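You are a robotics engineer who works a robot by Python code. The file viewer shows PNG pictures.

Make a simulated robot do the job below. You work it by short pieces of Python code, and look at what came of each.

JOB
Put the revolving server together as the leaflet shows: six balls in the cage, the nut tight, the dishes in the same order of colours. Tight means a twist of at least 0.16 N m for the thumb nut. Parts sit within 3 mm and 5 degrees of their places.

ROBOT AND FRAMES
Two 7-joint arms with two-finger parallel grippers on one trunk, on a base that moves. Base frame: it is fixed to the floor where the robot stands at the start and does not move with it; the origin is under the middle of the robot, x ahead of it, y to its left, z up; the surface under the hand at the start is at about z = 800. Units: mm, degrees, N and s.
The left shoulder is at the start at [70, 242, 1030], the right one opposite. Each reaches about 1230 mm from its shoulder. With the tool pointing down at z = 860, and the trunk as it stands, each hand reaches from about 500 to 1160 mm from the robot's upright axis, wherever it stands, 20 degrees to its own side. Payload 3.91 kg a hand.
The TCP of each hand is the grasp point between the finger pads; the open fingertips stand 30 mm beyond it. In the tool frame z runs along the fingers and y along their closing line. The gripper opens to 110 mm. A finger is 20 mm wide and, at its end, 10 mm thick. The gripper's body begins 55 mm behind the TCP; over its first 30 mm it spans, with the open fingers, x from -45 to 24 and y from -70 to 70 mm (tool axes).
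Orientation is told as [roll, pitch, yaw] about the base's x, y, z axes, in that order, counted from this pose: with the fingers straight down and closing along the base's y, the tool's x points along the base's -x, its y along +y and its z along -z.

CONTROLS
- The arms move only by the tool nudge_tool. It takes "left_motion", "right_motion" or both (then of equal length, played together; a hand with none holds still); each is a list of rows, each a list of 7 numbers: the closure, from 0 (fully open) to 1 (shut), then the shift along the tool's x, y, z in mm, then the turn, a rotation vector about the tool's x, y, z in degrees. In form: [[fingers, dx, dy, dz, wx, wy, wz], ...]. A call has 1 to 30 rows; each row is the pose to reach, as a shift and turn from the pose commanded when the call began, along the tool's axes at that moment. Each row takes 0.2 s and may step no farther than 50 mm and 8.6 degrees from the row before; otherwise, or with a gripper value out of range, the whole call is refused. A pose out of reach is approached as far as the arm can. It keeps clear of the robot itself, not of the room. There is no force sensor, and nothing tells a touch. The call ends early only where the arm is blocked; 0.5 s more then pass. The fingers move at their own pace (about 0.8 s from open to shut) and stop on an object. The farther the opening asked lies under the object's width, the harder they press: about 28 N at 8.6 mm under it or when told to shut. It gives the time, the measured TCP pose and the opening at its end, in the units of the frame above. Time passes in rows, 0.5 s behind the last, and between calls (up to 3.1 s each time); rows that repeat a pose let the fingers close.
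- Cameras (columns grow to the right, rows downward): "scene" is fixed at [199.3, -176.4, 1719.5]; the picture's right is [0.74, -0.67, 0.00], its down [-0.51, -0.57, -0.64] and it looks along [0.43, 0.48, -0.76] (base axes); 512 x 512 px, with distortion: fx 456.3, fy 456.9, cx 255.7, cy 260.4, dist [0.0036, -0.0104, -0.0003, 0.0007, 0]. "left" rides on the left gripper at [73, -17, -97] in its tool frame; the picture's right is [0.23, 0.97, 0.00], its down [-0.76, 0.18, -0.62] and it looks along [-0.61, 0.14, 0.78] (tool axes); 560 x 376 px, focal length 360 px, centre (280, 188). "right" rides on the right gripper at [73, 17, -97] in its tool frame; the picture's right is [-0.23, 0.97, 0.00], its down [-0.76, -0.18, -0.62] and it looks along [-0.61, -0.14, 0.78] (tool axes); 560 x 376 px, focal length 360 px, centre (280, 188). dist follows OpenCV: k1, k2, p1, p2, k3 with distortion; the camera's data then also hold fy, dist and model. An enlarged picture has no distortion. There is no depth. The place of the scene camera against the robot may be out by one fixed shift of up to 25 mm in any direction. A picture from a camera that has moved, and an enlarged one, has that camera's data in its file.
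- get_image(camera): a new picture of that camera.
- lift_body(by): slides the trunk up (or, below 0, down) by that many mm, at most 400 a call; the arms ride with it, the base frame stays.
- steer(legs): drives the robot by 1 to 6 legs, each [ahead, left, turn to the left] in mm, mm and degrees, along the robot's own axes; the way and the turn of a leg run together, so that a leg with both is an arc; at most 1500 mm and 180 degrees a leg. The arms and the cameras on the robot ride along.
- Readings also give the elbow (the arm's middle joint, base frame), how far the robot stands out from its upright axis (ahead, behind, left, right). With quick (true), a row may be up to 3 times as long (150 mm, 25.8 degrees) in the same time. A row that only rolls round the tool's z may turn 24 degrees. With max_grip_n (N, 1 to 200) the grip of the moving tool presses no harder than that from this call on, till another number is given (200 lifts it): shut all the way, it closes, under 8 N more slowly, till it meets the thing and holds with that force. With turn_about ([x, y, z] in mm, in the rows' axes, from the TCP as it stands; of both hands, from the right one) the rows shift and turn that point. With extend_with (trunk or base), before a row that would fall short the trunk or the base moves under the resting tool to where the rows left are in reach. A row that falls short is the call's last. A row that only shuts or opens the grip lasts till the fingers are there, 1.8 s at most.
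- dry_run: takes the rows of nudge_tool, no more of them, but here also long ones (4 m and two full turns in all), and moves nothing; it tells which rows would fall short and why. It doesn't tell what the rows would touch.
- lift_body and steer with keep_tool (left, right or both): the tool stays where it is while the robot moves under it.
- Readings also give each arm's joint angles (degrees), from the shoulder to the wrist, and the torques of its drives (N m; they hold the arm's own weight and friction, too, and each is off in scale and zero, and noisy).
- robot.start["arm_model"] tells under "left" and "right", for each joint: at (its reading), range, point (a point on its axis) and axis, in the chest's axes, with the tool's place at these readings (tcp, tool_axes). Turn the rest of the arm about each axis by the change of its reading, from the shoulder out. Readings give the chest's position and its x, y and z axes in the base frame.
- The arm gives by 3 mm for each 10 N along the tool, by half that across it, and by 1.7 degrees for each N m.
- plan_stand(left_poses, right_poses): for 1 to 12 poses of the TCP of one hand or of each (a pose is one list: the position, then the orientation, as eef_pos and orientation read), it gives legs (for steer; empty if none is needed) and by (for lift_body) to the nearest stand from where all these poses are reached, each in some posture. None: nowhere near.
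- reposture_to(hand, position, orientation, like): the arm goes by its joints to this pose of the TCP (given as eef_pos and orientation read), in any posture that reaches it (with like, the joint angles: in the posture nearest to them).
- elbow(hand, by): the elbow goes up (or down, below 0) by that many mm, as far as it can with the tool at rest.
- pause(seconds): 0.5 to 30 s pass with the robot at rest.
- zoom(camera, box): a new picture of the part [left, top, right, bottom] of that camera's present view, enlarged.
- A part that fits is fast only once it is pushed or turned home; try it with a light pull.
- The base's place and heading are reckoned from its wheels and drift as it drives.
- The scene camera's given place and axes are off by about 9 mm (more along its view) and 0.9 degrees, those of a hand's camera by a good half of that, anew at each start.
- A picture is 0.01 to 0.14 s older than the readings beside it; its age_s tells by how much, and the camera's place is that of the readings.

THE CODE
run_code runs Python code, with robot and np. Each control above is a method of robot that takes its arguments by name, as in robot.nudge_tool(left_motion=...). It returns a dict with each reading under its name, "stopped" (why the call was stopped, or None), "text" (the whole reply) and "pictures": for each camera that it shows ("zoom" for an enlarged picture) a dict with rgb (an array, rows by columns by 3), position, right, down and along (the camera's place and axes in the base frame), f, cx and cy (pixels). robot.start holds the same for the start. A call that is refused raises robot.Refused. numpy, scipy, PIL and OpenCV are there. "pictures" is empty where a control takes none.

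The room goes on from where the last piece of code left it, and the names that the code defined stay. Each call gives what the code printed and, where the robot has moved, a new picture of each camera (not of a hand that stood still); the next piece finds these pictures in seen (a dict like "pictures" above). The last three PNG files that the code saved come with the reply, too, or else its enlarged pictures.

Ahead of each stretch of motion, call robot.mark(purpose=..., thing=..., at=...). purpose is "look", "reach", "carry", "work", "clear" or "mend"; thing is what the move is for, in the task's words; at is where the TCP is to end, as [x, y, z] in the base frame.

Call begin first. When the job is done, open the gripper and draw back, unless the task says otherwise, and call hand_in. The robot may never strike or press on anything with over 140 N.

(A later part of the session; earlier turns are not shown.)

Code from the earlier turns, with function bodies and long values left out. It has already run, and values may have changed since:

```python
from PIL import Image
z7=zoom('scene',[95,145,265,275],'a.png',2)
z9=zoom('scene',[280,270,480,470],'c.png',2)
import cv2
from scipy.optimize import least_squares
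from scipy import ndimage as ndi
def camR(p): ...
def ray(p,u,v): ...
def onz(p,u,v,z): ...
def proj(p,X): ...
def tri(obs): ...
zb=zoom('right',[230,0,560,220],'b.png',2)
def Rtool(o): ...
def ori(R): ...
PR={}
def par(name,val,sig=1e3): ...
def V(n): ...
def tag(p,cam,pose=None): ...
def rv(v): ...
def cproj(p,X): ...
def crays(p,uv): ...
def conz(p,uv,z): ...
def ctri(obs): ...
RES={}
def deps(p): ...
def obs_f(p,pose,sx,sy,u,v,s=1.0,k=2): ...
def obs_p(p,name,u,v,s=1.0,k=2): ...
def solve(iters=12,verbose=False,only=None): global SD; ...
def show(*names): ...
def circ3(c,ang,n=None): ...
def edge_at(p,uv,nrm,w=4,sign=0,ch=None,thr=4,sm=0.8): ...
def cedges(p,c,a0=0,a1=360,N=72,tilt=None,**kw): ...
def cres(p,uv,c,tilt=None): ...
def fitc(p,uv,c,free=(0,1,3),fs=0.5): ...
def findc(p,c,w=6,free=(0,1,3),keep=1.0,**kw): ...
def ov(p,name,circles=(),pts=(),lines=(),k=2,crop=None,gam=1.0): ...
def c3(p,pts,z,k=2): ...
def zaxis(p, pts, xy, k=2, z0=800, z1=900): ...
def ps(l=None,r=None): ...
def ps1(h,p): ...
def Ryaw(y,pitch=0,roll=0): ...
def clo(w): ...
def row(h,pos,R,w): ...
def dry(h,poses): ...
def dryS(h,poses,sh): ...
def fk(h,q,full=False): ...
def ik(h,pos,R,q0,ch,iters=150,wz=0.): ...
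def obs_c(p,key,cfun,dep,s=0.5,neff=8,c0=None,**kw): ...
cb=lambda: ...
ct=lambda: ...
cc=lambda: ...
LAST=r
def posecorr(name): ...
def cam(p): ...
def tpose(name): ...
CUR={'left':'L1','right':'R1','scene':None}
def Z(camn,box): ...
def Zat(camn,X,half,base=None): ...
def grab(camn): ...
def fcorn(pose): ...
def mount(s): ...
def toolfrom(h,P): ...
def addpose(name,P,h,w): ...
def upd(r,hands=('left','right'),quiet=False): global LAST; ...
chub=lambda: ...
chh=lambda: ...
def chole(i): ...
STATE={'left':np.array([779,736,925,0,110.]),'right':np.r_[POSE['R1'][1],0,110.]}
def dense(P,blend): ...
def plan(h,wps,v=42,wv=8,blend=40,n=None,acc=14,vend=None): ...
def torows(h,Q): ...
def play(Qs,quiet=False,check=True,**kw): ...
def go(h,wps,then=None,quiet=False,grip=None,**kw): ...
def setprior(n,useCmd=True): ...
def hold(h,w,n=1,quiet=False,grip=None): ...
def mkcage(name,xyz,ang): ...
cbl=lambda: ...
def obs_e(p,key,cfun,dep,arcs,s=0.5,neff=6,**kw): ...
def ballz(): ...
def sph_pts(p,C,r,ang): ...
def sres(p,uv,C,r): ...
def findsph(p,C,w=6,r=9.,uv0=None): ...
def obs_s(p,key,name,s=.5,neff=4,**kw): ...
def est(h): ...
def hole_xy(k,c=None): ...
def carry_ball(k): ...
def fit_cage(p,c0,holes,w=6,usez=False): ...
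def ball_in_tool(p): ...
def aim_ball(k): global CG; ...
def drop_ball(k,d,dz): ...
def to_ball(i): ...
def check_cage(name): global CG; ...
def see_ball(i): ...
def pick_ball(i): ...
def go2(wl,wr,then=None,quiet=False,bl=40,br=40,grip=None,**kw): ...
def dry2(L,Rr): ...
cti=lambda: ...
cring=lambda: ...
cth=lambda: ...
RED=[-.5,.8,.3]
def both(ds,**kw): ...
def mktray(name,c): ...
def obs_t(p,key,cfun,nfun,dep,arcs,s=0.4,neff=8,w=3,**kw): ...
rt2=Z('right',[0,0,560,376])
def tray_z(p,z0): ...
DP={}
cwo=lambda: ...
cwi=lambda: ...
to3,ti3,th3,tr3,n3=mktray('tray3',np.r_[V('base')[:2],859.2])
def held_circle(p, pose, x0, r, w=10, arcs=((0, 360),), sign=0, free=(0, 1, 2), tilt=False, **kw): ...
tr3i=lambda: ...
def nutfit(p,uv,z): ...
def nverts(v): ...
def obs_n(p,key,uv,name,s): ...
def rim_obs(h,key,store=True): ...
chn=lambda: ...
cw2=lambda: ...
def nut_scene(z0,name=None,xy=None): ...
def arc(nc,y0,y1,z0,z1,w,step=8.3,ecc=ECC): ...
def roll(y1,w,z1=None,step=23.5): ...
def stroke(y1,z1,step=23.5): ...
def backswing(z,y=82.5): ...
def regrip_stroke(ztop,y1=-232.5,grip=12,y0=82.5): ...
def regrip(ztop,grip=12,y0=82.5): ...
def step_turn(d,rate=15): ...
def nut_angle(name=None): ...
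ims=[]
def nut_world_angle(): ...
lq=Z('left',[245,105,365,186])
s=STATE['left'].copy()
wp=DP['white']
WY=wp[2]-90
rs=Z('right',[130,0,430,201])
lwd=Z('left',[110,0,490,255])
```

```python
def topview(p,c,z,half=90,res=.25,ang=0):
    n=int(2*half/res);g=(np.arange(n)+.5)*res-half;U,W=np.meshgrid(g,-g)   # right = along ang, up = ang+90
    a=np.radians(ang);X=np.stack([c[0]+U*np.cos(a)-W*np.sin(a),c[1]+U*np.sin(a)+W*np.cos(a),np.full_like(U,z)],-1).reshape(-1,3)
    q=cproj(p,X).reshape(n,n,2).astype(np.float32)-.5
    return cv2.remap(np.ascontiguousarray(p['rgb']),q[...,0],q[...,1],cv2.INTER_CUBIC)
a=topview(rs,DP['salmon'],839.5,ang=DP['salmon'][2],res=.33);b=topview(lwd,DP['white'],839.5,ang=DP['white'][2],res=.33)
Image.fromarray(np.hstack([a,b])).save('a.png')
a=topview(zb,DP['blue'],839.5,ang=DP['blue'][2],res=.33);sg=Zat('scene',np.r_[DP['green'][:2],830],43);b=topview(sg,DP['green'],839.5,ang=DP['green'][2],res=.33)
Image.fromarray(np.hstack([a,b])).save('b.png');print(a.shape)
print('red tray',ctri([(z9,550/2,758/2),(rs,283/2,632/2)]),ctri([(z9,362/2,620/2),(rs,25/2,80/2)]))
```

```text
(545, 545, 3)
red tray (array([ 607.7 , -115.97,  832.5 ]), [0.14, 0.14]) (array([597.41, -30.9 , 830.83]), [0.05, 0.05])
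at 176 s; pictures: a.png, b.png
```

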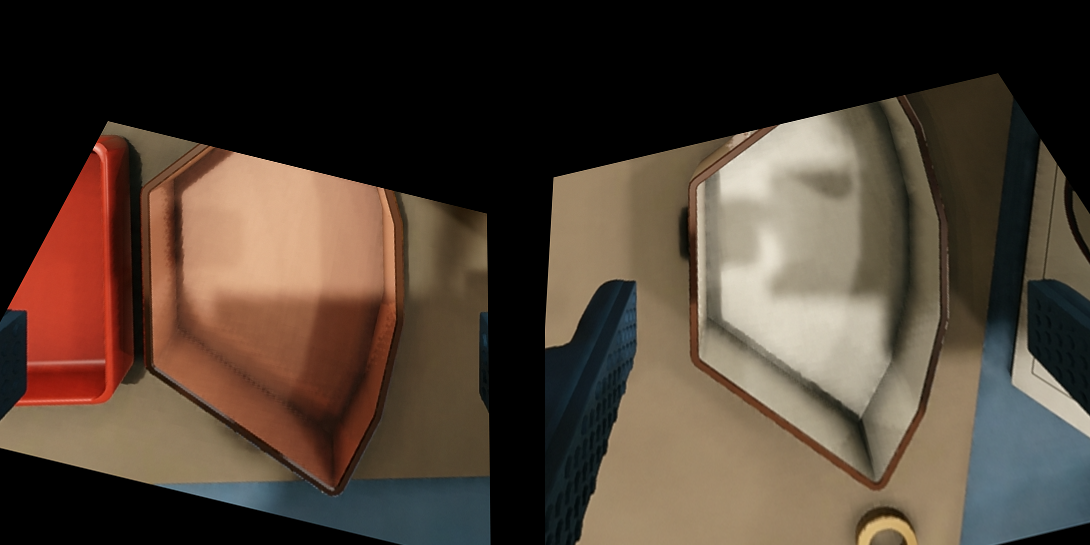

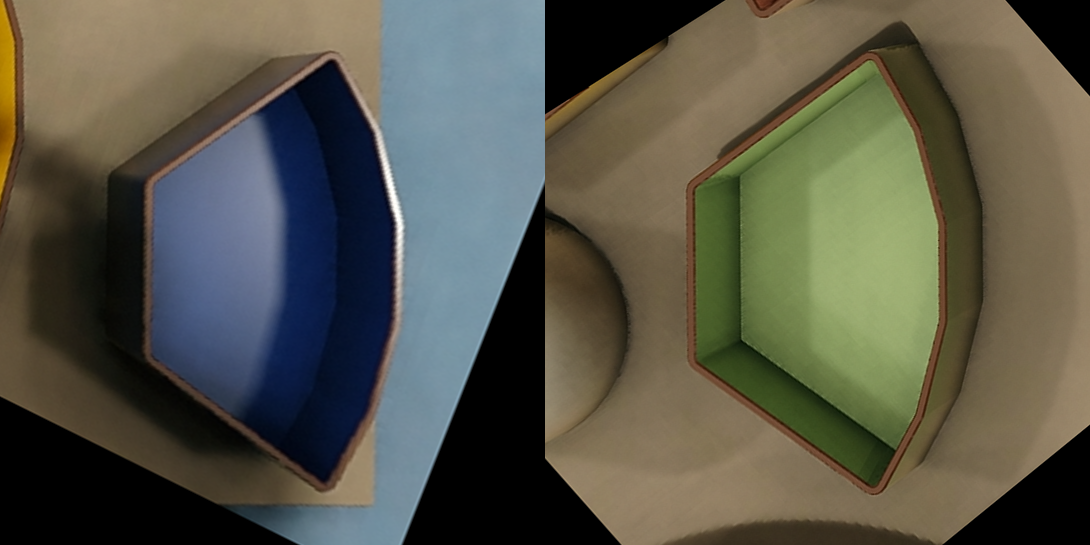

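```python
par('dish',[43,1.0,129.5,2.5,839.5],[1e-2,3,3,1,3])   # apothem (fixed as datum), side offset, outer radius, wall, rim height on the mat
def outline(d,off=0.):
    a,g,Ro=d[:3];h=np.radians(36);ph=h-np.arcsin(g/Ro);A=np.linspace(-ph,ph,6)
    P=np.vstack([[a,-(a*np.tan(h)-g/np.cos(h))],np.stack([Ro*np.cos(A),Ro*np.sin(A)],1),[a,a*np.tan(h)-g/np.cos(h)]])
    if off:
        E=np.roll(P,-1,0)-P;E/=np.linalg.norm(E,axis=1)[:,None];N=np.stack([-E[:,1],E[:,0]],1);Np=np.roll(N,1,0)
        P=P+off*(N+Np)/(1+(N*Np).sum(1))[:,None]
    return P
MID=85.7
def dworld(pose,d,off=0.):
    # pose: x, y of the dish's middle (on its axis, MID from the sector's centre), z of the rim, outward angle
    P=outline(d,off)-[MID,0];a=np.radians(pose[3]);Rm=np.array([[np.cos(a),-np.sin(a)],[np.sin(a),np.cos(a)]])
    return np.c_[P@Rm.T+pose[:2],np.full(len(P),pose[2])]
def dsamples(p,pose,d,off,step=3.,skip=()):
    W=dworld(pose,d,off);X=[];I=[];T=[]
    for i in range(8):
        if i in skip: continue
        a,b=W[i],W[(i+1)%8];L=np.linalg.norm(b-a)
        for s in np.arange(3.5,L-3.4,step): X.append(a+(b-a)*s/L);T.append((b-a)/L);I.append(i)
    X=np.array(X);uv=cproj(p,X);tt=cproj(p,X+np.array(T)*.1)-uv;tt/=np.linalg.norm(tt,axis=1)[:,None]
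    return uv,np.stack([tt[:,1],-tt[:,0]],1),np.array(I)
def gradmag(p):
    if 'gm' not in p:
        im=p['rgb'].astype(float);p['gm']=[(ndi.gaussian_filter(im[:,:,c],1,order=(0,1)),ndi.gaussian_filter(im[:,:,c],1,order=(1,0))) for c in range(3)]
    return p['gm']
def dscore(p,pose,d):
    sc=0
    for off in(0,d[3]):
        uv,n,I=dsamples(p,pose,d,off,4.);co=[uv[:,1]-.5,uv[:,0]-.5]
        m=np.sqrt(sum((ndi.map_coordinates(gx,co,order=1)*n[:,0]+ndi.map_coordinates(gy,co,order=1)*n[:,1])**2 for gx,gy in gradmag(p)));sc+=np.minimum(m,14).sum()
    return sc
def dres(p,E,pose,d):
    out=[]
    for k,(uv,I) in enumerate(E):
        if len(uv)==0: continue
        q=cproj(p,dworld(pose,d,d[3]*k));a=q[I];b=q[(I+1)%8];t=(b-a)/np.linalg.norm(b-a,axis=1)[:,None];out.append((uv-a)[:,0]*t[:,1]-(uv-a)[:,1]*t[:,0])
    return np.concatenate(out)
def dedges(p,pose,d,w=2.,skip=()):
    E=[]
    for off in(0,d[3]):
        uv,n,I=dsamples(p,pose,d,off,skip=skip);e,ids=edge_at(p,uv,n,w=w,thr=3,sm=.6);E.append((e,I[ids]))
    return E
def finddish(p,pose,d=None,rng=2.5,arng=2.,free=(0,1,3),skip=()):
    d=V('dish') if d is None else d;pose=np.array(pose,float);free=list(free)
    for R_,A_,n in((rng,arng,7),(rng/3,arng/3,5)):
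        if R_<=0: break
        G=[pose+[dx,dy,0,da] for dx in np.linspace(-R_,R_,n) for dy in np.linspace(-R_,R_,n) for da in np.linspace(-A_,A_,5)]
        pose=G[int(np.argmax([dscore(p,g,d) for g in G]))]
    for ww in(2.5,2):
        E=dedges(p,pose,d,ww,skip)
        def f(x):
            q=pose.copy();q[free]=x;return dres(p,E,q,d)
        s=least_squares(f,pose[free],loss='cauchy',f_scale=.5);pose[free]=s.x
    r=f(s.x);return pose,E,int((np.abs(r)<1).sum()),len(r)
def dline(pose,off=0,d=None):
    W=dworld(pose,V('dish') if d is None else d,off);return np.vstack([W,W[:1]])
def dpose(k): return np.r_[V('d_'+k)[:2],V('dish')[4],V('d_'+k)[2]]
def obs_d(p,key,k,s=.6,neff=10,**kw):
    pose,E,n,m=finddish(p,dpose(k),**kw);sg=s*np.sqrt(max(1,m/neff))
    RES['d_'+key]=(deps(p)+['d_'+k,'dish'],lambda:dres(p,E,dpose(k),V('dish'))/sg);return pose,n,m
for k,v in DP.items():
    u=np.array([np.cos(np.radians(v[2])),np.sin(np.radians(v[2]))]);par('d_'+k,np.r_[v[:2]-u*.6,v[2]])
for p,key,k in((rs,'sal_r','salmon'),(z9,'sal_s','salmon'),(lwd,'wh_l','white'),(z7,'wh_s','white'),(sg,'gr_s','green'),(zb,'bl_r','blue'),(z9,'bl_s','blue'),(z9,'ye_s','yellow'),(zb,'ye_r','yellow'),(rt2,'gr_r','green')):
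    print(key,obs_d(p,key,k))
solve();show('dish','right',*['d_'+k for k in DP],CUR['left'],CUR['right'])
ov(rs,'a.png',lines=[dline(dpose('salmon')),dline(dpose('salmon'),V('dish')[3])]);ov(lwd,'b.png',lines=[dline(dpose('white')),dline(dpose('white'),V('dish')[3])]);ov(sg,'c.png',lines=[dline(dpose('green')),dline(dpose('green'),V('dish')[3])]);
```

```text
sal_r (array([660.64, -65.65, 839.5 ,   7.2 ]), 125, 154)
sal_s (array([659.92, -65.37, 839.5 ,   7.52]), 183, 217)
wh_l (array([798.85, 578.69, 839.5 ,  14.85]), 124, 175)
wh_s (array([797.96, 577.99, 839.5 ,  14.52]), 134, 194)
gr_s (array([ 641.37,   91.59,  839.5 , -172.85]), 168, 217)
bl_r (array([893.22, -35.5 , 839.5 ,   6.85]), 186, 217)
bl_s (array([893.24, -36.  , 839.5 ,   7.22]), 141, 183)
ye_s (array([759.78,   5.78, 839.5 ,   8.87]), 177, 216)
ye_r (array([760.89,   6.5 , 839.5 ,   8.51]), 143, 150)
gr_r (array([ 640.8 ,   91.92,  839.5 , -172.41]), 55, 84)
dish [ 43.     1.09 129.34   2.58 839.13] +- [0.01 0.07 0.16 0.06 0.43]
right [ 0.66  3.37  7.15  0.48 -0.41  0.24] +- [0.29 0.34 0.34 0.12 0.1  0.07]
d_green [ 641.77   91.54 -172.73] +- [0.29 0.26 0.15]
d_yellow [760.81   5.9    8.73] +- [0.36 0.35 0.18]
d_salmon [660.42 -65.46   7.27] +- [0.35 0.36 0.17]
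d_blue [893.46 -35.92   7.17] +- [0.45 0.41 0.25]
d_white [798.45 578.58  14.86] +- [0.35 0.38 0.19]
L83 [ 0.08 -1.27 -1.47  0.05 -0.01 -0.07] +- [0.35 0.41 0.35 0.08 0.08 0.08]
R48 [ 0.84  0.78 -0.7   0.04  0.02 -0.02] +- [0.35 0.37 0.34 0.08 0.08 0.08]
at 176 s; pictures: a.png, b.png, c.png
```

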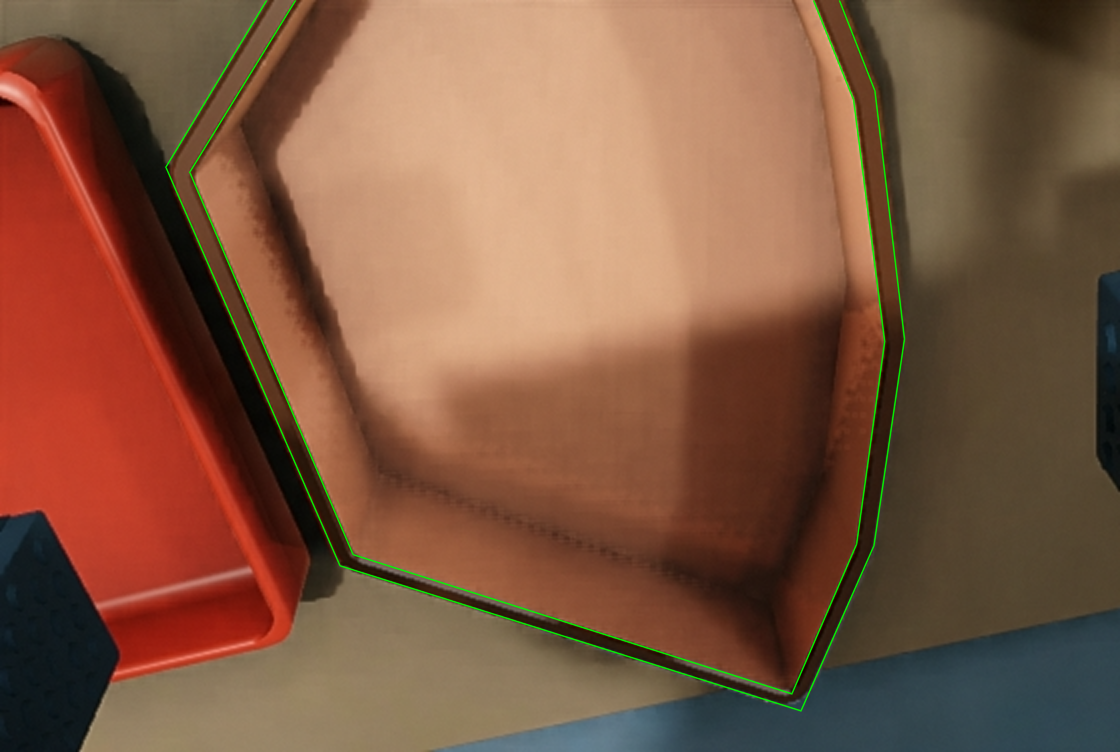

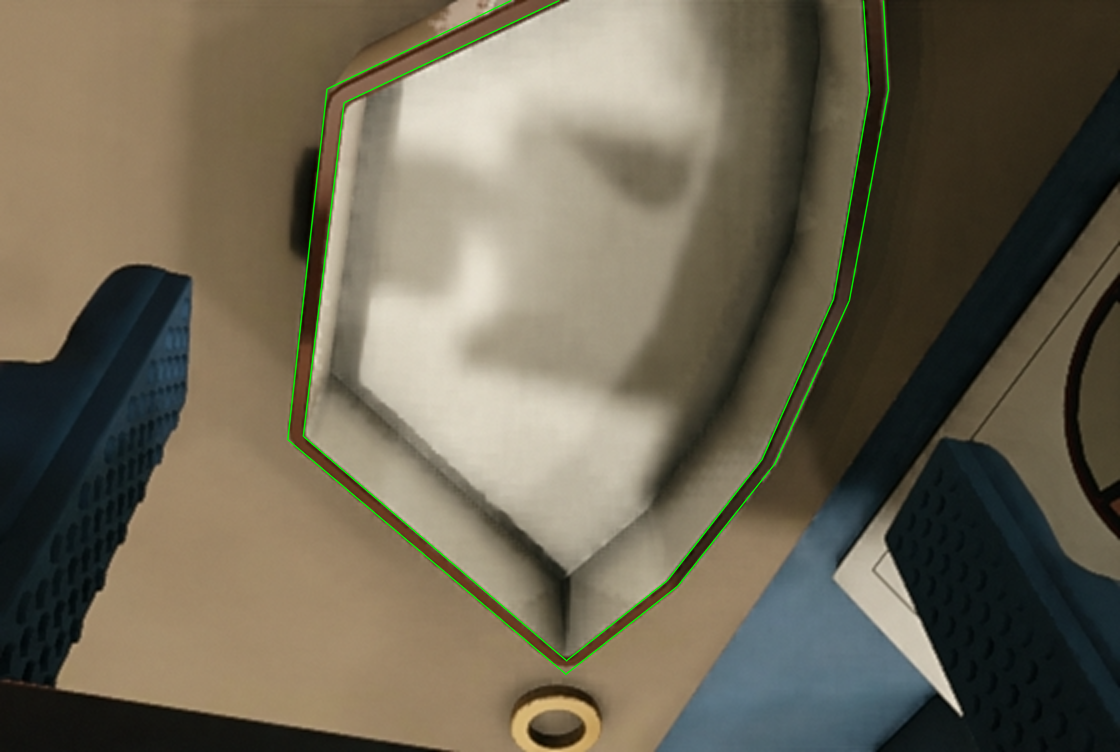

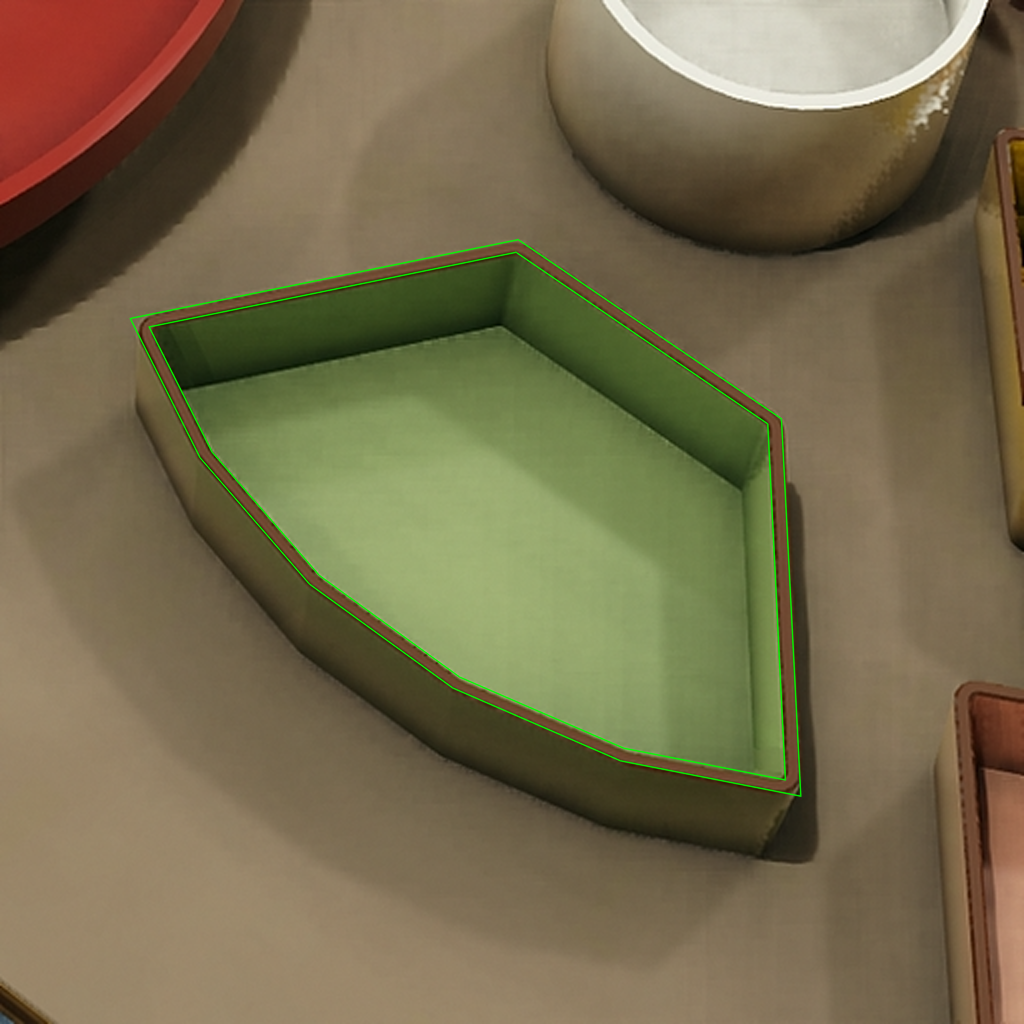

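```python
DEPTH=13.;DH=27.75;FLOOR=V('tray3')[2]+V('thole')[0];RIMZ=FLOOR+DH;print(FLOOR,RIMZ)
def handmask(p,h,extra=()):
    H,W=p['rgb'].shape[:2];m=np.zeros((H,W),np.uint8);R,t,w=est(h)
    def hull(X):
        q=cproj(p,X).astype(np.float32);cv2.fillConvexPoly(m,np.round(cv2.convexHull(q)).astype(np.int32),1)
    for sy in(1,-1):
        for z0,z1,th in((5,30.5,11.5),(-45,9,17)):
            hull([t+R@[x,sy*(w/2+y),z] for x in(-11,11) for y in(-.5,th) for z in(z0,z1)])
    hull([t+R@[x,y,z] for x in(-45,25) for y in(-72,72) for z in(-54,-70)])
    if p['cam']=='scene':
        hull([t+R@[x,y,z] for x in(-48,27) for y in(-72,72) for z in(-54,-110)]);hull([t+R@[x,y,z] for x in(-50,50) for y in(-50,50) for z in(-100,-250)])
        sg=-1 if h=='left' else 1;hull([t+R@[x,sg*17+y,z] for x in(30,108) for y in(-26,26) for z in(-80,-140)])
    for X in extra: hull(X)
    return cv2.dilate(m,np.ones((5,5),np.uint8))
def dsolid(pose): W=dworld(pose,V('dish'));return np.vstack([W,W-[0,0,DH]])
def unmasked(p,uv):
    m=p.get('mask');H,W=p['rgb'].shape[:2];ok=(uv[:,0]>2)&(uv[:,0]<W-3)&(uv[:,1]>2)&(uv[:,1]<H-3)
    if m is not None: ok&=m[np.clip(uv[:,1].astype(int),0,H-1),np.clip(uv[:,0].astype(int),0,W-1)]==0
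    return ok
_ds=dsamples
def dsamples(p,pose,d,off,step=3.,skip=()):
    uv,n,I=_ds(p,pose,d,off,step,skip);ok=unmasked(p,uv);return uv[ok],n[ok],I[ok]
def see_dish_on_mat(h,k,name='a.png'):
    p=Z(h,[100,0,480,255]);p['mask']=handmask(p,h)
    pose,E,n,m=finddish(p,dpose(k),free=(0,1,2,3));R,t,w=est(h);print(' dish seen',pose,n,m,'known',dpose(k))
    pose2,E,n,m=finddish(p,dpose(k));ov(p,name,lines=[dline(pose2),dline(pose2,V('dish')[3])]);return pose2
HELD={}
def pick_dish(h,k,opening=95,side=-90):
    pose=see_dish_on_mat(h,k);R,t,w=est(h);s=STATE[h].copy();wrap=lambda a:(a+180)%360-180
    d=pose[:2]-(t+R@[0,0,25])[:2];da=wrap(pose[3]+side-ori(R)[2]);dz=t[2]-s[2];print(' corr',d,round(da,2),round(dz,2))
    assert np.linalg.norm(d)<6 and abs(da)<4
    x,y=s[:2]+d*.85;yaw=s[3]+da;z=V('dish')[4]-DEPTH+30-dz*.7
    robot.mark(purpose='reach',thing=k+' dish',at=[x,y,z])
    go(h,[[x,y,876,yaw,opening+1],[x,y,z,yaw,opening]],blend=6,v=16,acc=9,vend=5,then=78);setprior(CUR[h])
    w=LAST[h+'_grip_width'];assert 82<w<88,w
    p=Z(h,[60,0,520,309]);p['mask']=handmask(p,h);R,t,_=est(h)
    pose,E,n,m=finddish(p,np.r_[(t+R@[0,0,30-DEPTH]),ori(R)[2]-side],free=(0,1,2,3),rng=1.5,arng=1)
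    HELD[h]=(R.T@(pose[:3]-t),wrap(pose[3]-ori(R)[2]));print(' held',HELD[h],n,m);ov(p,'b.png',lines=[dline(pose),dline(pose,V('dish')[3])])
pick_dish('left','white')
```

```text
849.7965887092782 877.5465887092782
 dish seen [798.71 578.05 838.56  14.82] 163 175 known [798.45 578.58 839.13  14.86]
 corr [0.97 0.14] 0.42 0.31
L84 cam [799.76 579.57 857.91] [ -0.21   0.18 -75.2 ] read [800.0, 578.9, 856.8] [-0.3, 0.2, -75.2] cmd [799.71 577.81 855.91] [  0.     0.   -75.46] w 85.4 
   q [92.8, 56.3, -92.1, 99.1, 91.3, -89.9, -32.3] tq [39.26, -1.29, 21.97, -1.97, -0.24, 0.93, -0.17]
 held (array([ 0.07, -0.03, 17.3 ]), np.float64(90.11473454770271)) 105 112
at 179 s; pictures: scene, left, a.png, b.png
```

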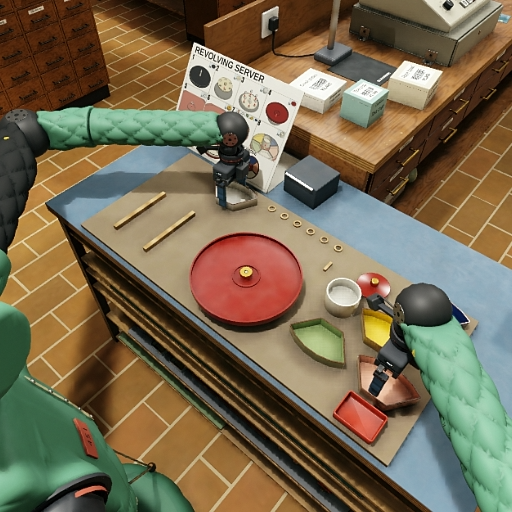

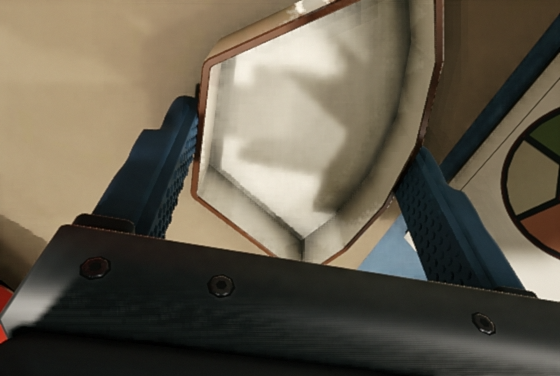

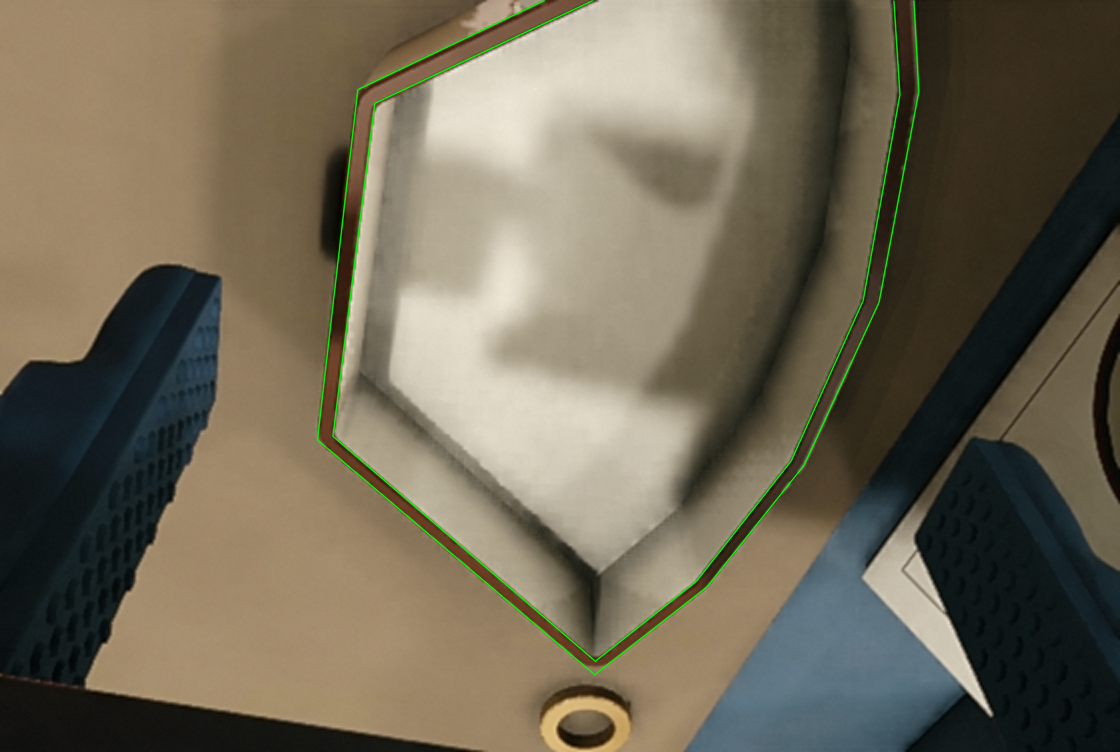

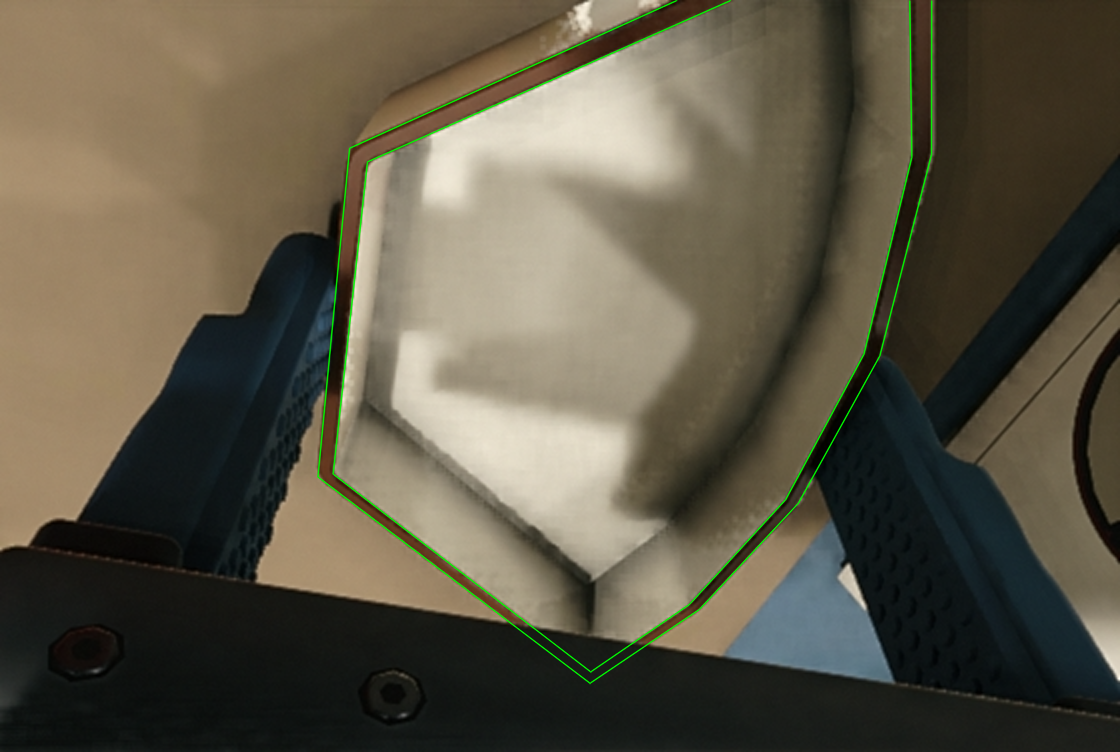

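```python
TC=V('tray3')[:2].copy();THETA=-99.
def uvec(a): return np.array([np.cos(np.radians(a)),np.sin(np.radians(a))])
def tcp_for(h,xy,ang,bottom,near):
    o,da=HELD[h];yaw=ang-da;yaw=near+((yaw-near+180)%360-180);Rr=Ryaw(yaw);return np.r_[xy-(Rr@o)[:2],bottom+DH+o[2],yaw,78]
def carry_dish(h,k,ang,near,bottom=882.,out=3.,zt=938):
    s=STATE[h].copy();T=tcp_for(h,TC+(MID+out)*uvec(ang),ang,bottom,near)
    robot.mark(purpose='carry',thing=k+' dish',at=[*(TC+MID*uvec(ang)),RIMZ+17.3])
    go(h,[[s[0],s[1],zt,s[3],78],np.r_[T[:2],zt+2,T[3:]],T],blend=[30,min(25,zt+2-T[2])],v=40,acc=11);setprior(CUR[h])
carry_dish('left','white',THETA,-189,bottom=863.5,out=0)
def held_pose(h):
    R,t,w=est(h);o,da=HELD[h];return np.r_[t+R@o,ori(R)[2]+da]
hp=held_pose('left');print(hp)
ph=Z('left',[0,0,560,376]);ps=Zat('scene',np.r_[TC,875],68)
ov(ph,'a.png',[to3(),ti3(),tr3()],lines=[dline(hp)]);ov(ps,'b.png',[to3(),ti3()],lines=[dline(hp)]);
```

```text
L85 cam [612.4  241.27 909.17] [  0.13  -0.18 171.  ] read [612.9, 240.5, 908.6] [0.2, -0.1, 171.0] cmd [611.81 238.36 908.55] [  0.     0.   170.89] w 85.4 
   q [94.6, 34.5, -87.1, 120.5, 95.6, -92.5, -102.7] tq [39.61, -1.08, 20.34, -2.95, -0.14, 0.97, -0.13]
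[612.25 239.59 891.42 261.11]
at 184 s; pictures: scene, left, a.png, b.png
```

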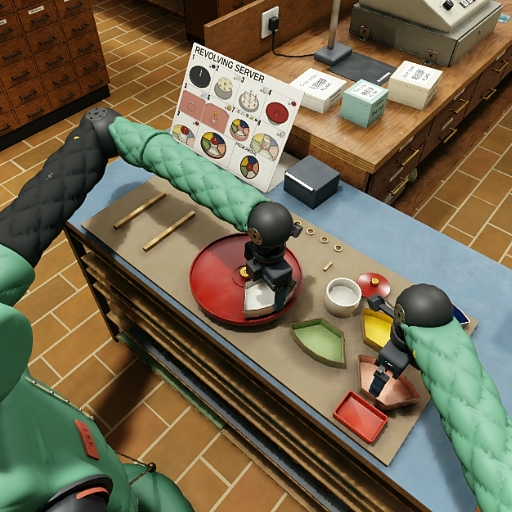

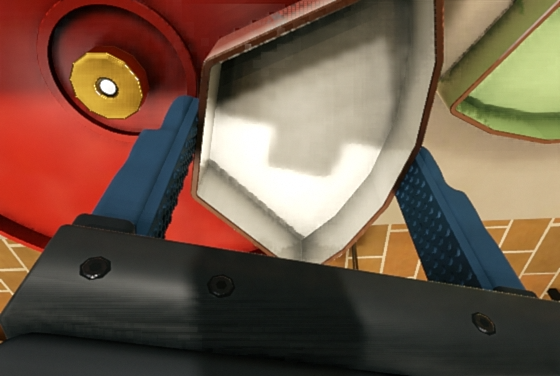

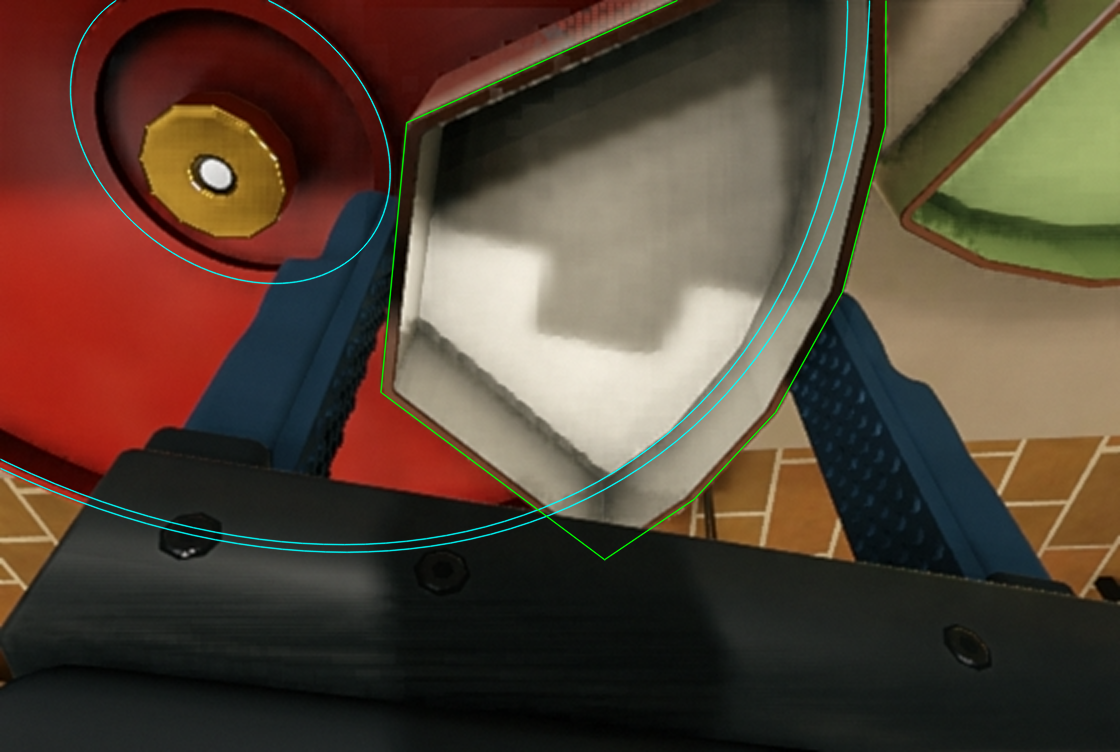

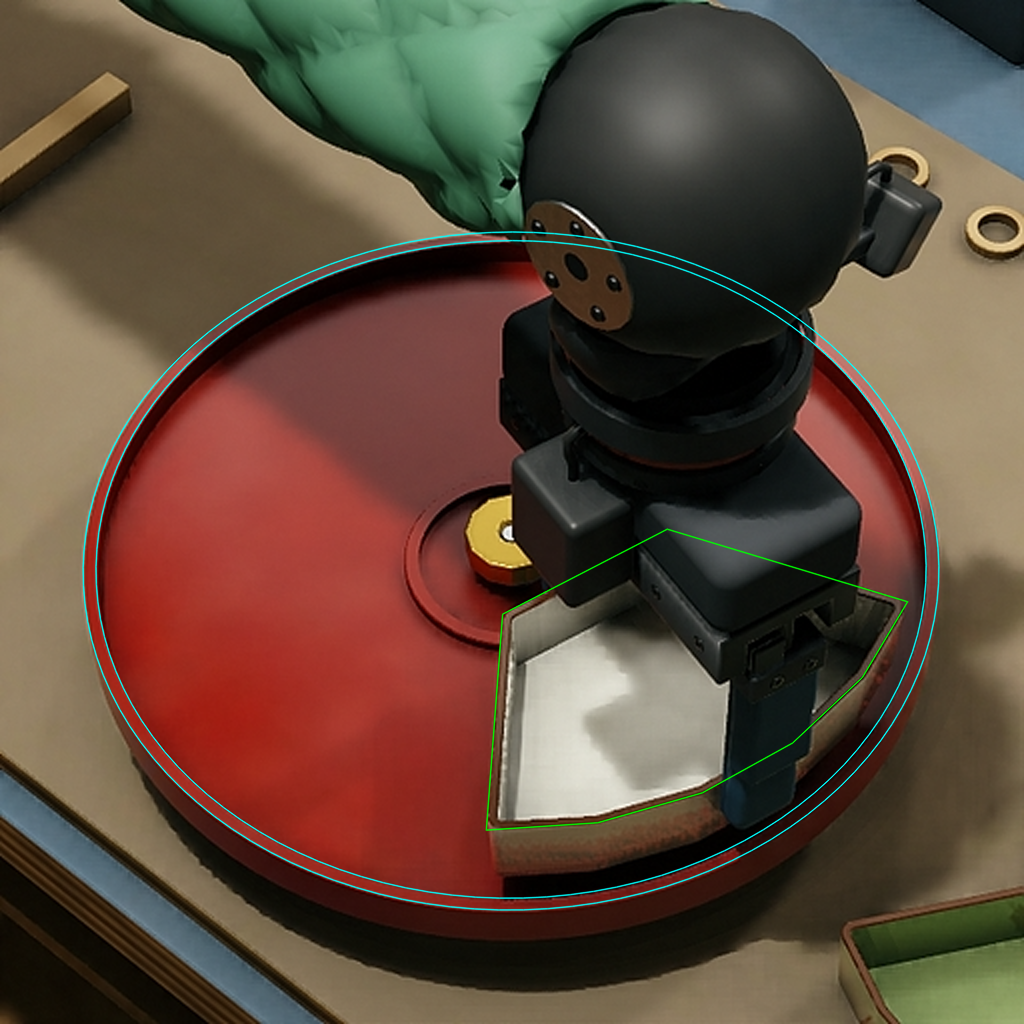

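```python
PLACED=[];ONMAT=['salmon','blue','yellow','green']
def tpose_d(k): return np.r_[V('t_'+k)[:2],RIMZ,V('t_'+k)[2]]
def tray_centre(p,extra=()):
    c=np.r_[TC,V('tray3')[2],V('tray_r')];ang=np.radians(np.arange(0,360,2.))
    for ww in(3,2):
        q=cproj(p,circ3(c,ang));tt=cproj(p,circ3(c,ang+1e-3))-q;tt/=np.linalg.norm(tt,axis=1)[:,None];n=np.stack([tt[:,1],-tt[:,0]],1);n*=np.sign(((q-cproj(p,c[:3]))*n).sum(1))[:,None]
        ok=unmasked(p,q);A=np.degrees(ang);far=ok&((A<140)|(A>325));near=ok&(A>160)&(A<295)
        e=np.vstack([edge_at(p,q[far],n[far],w=ww,sign=1,ch=RED,thr=3)[0],edge_at(p,q[near],n[near],w=ww,sign=-1,ch=[1,0,0],thr=1.5)[0]]);c,r=fitc(p,e,c,(0,1),fs=.3)
    return c[:2],int((np.abs(r)<.6).sum())
def polar(pose):
    d=pose[:2]-TC;a=np.degrees(np.arctan2(d[1],d[0]));return np.array([np.linalg.norm(d)-MID,a,(pose[3]-a+180)%360-180])
def measure(h,holding=True,names=('a.png','b.png'),rng=2.):
    global TC
    n=CUR[h];wrap=lambda a:(a+180)%360-180;keys=[];free=[n]
    ph=Z(h,[0,0,560,376]);ps=Zat('scene',np.r_[TC,872],66)
    def add(key,p,E,posef,dep,m,s=.5):
        sg=s*np.sqrt(max(1,m/8));RES[key]=(deps(p)+dep,lambda:dres(p,E,posef(),V('dish'))/sg);keys.append(key)
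    ex=[]
    if holding:
        pz=Z(h,[60,0,520,309]);pz['mask']=handmask(pz,h);R,t,_=est(h)
        pose,E,a,b=finddish(pz,held_pose(h),free=(0,1,2,3),rng=0);new=(R.T@(pose[:3]-t),wrap(pose[3]-ori(R)[2]))
        print(' in hand',new[0],round(new[1],2),a,b);HELD[h]=((HELD[h][0]+new[0])/2,(HELD[h][1]+new[1])/2) if np.abs(new[0]-HELD[h][0]).max()<1 else new
        ps['mask']=handmask(ps,h);pose,E,a,b=finddish(ps,held_pose(h),rng=1.5,arng=.6)
        if a>25: add('m_held',ps,E,lambda:held_pose(h),[n],b)
        print(' held in scene',a,b);ex=[dsolid(held_pose(h))]
    ps['mask']=handmask(ps,h,ex);ph['mask']=handmask(ph,h,ex)
    for k in PLACED:
        free.append('t_'+k);PR['t_'+k][1][:]=V('t_'+k);PR['t_'+k][2][:]=[1.5,1.5,1.]
        for p,nm in((ps,'s'),(ph,'h')):
            if len(dsamples(p,tpose_d(k),V('dish'),0)[0])<14: continue
            pose,E,a,b=finddish(p,tpose_d(k),rng=rng,arng=rng*.6)
            if a>20 and a>.55*b: add(f'm_{k}_{nm}',p,E,(lambda k=k:tpose_d(k)),['t_'+k],b)
            print(' ',k,nm,polar(pose),a,b)
    for k in ONMAT:
        if len(dsamples(ph,dpose(k),V('dish'),0)[0])<20: continue
        pose,E,a,b=finddish(ph,dpose(k),rng=1.5,arng=.5)
        if a>25 and a>.6*b: add(f'm_{k}_mat',ph,E,(lambda k=k:dpose(k)),[],b,s=.8)
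    tp=np.r_[V('p_tip'),3.0];q=cproj(ph,tp[:3])
    if unmasked(ph,q)[0] and not CUPON:
        pt=Zat(h,tp[:3],45);c,uv,rms=findc(pt,tp,w=9,sign=-1,ch=[0,.3,.95],free=(0,1),N=36);print(' tip seen',c[:2]-tp[:2],len(uv))
        if len(uv)>24: RES['m_tip']=(deps(pt),lambda:cres(pt,uv,np.r_[V('p_tip'),3.0])/3.);keys.append('m_tip')
    ps['mask']=handmask(ps,h,ex+[dsolid(tpose_d(k)) for k in PLACED]);c,m=tray_centre(ps);print(' tray centre',c,m)
    if m>45: TC=c
    solve(6,only=free)
    for k in keys: del RES[k]
    for k in PLACED: print(' placed',k,polar(tpose_d(k)))
    L=[dline(tpose_d(k)) for k in PLACED]+([dline(held_pose(h))] if holding else [])
    ov(ph,names[0],[np.r_[TC,V('tray3')[2],131],tp],lines=L);ov(ps,names[1],[np.r_[TC,V('tray3')[2],135]],lines=L)
    if holding: hp=held_pose(h);print(' held',polar(hp),'bottom',round(hp[2]-DH,2));return hp
CUPON=False
hp=measure('left')
```

```text
in hand [ 0.09  0.07 17.05] 90.34 97 113
 held in scene 88 90
 tip seen [-0.53  0.29] 36
 tray centre [625.09 322.37] 89
 held [ -1.9  -98.59  -0.16] bottom 863.17
at 184 s; pictures: a.png, b.png
```

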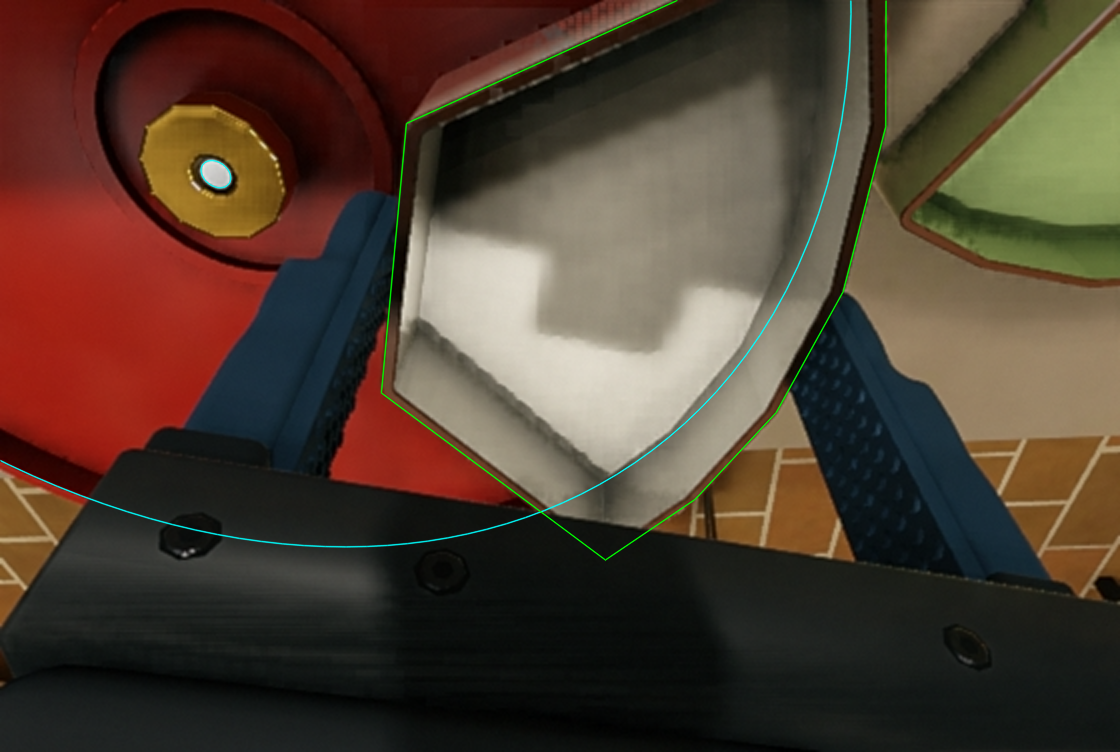

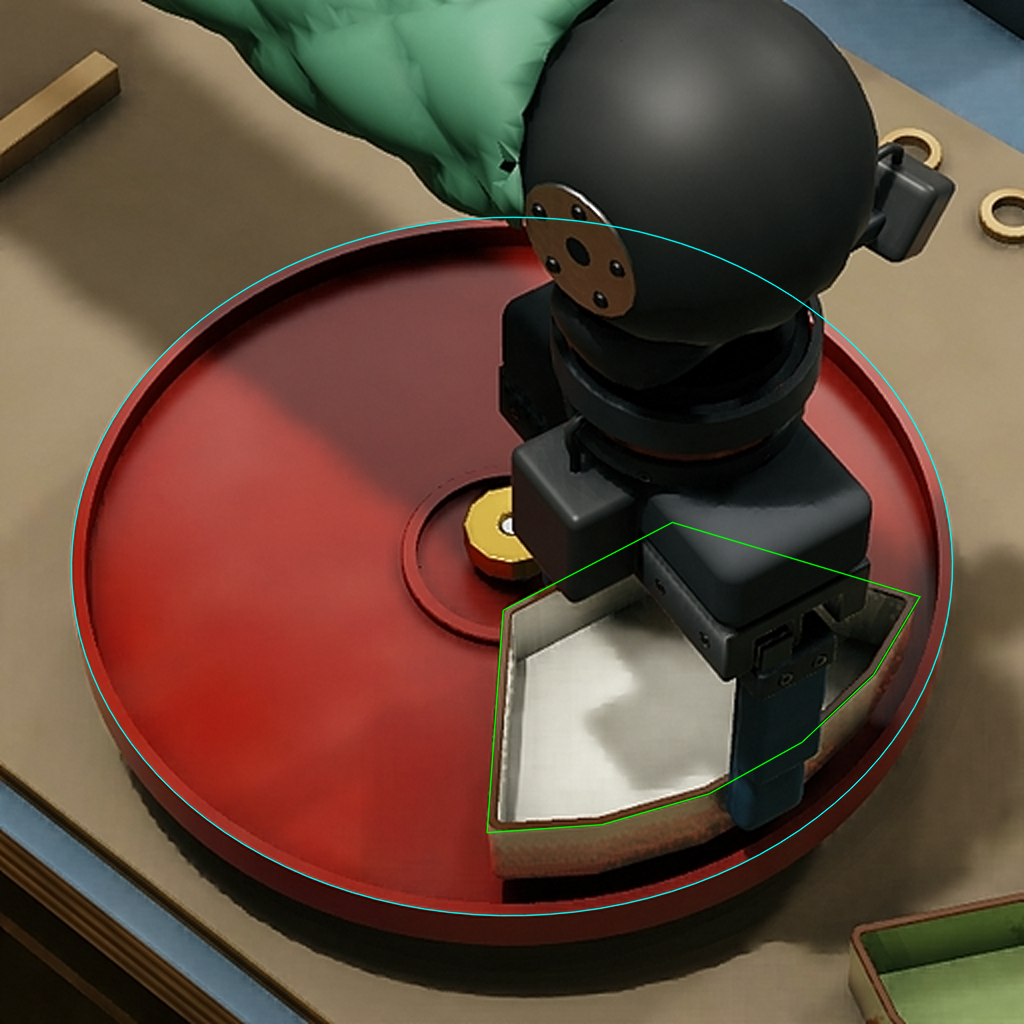

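```python
def move_dish(h,hp,ang,out,bottoms,gain=.75,rel=False,v=9):
    s=STATE[h].copy();wrap=lambda a:(a+180)%360-180
    d=(TC+(MID+out)*uvec(ang)-hp[:2]);da=wrap(ang-hp[3]);dz=s[2]-(hp[2]-DH)
    d=d*gain if np.linalg.norm(d)<2.5 else d*(1-.6/np.linalg.norm(d));print(' move',d,round(da,2))
    W=[np.r_[s[:2]+d*f,b+dz,s[3]+da*min(1,f*1.5),s[4]] for f,b in bottoms]
    go(h,W,blend=2,v=v,acc=5,vend=3,then=(93 if rel else None));setprior(CUR[h])
move_dish('left',hp,-98.7,0,[(1,860.5),(1,FLOOR+1.5)])
hp=measure('left')
```

```text
move [-0.33 -1.39] 0.05
L86 cam [610.92 239.09 898.34] [  0.25  -0.21 170.99] read [610.9, 236.6, 896.2] [0.2, -0.1, 171.0] cmd [611.48 236.96 896.67] [  0.     0.   170.94] w 85.4 
   q [93.8, 34.3, -87.6, 120.7, 94.6, -92.0, -102.4] tq [40.68, -1.01, 20.42, -2.97, -0.18, 1.0, -0.13]
 in hand [ 0.1   0.1  17.04] 90.35 97 113
 held in scene 88 88
 tip seen [-0.5   0.49] 36
 tray centre [625.1  322.35] 69
 held [  0.66 -99.06   0.36] bottom 851.55
at 185 s; pictures: scene, left, a.png, b.png
```

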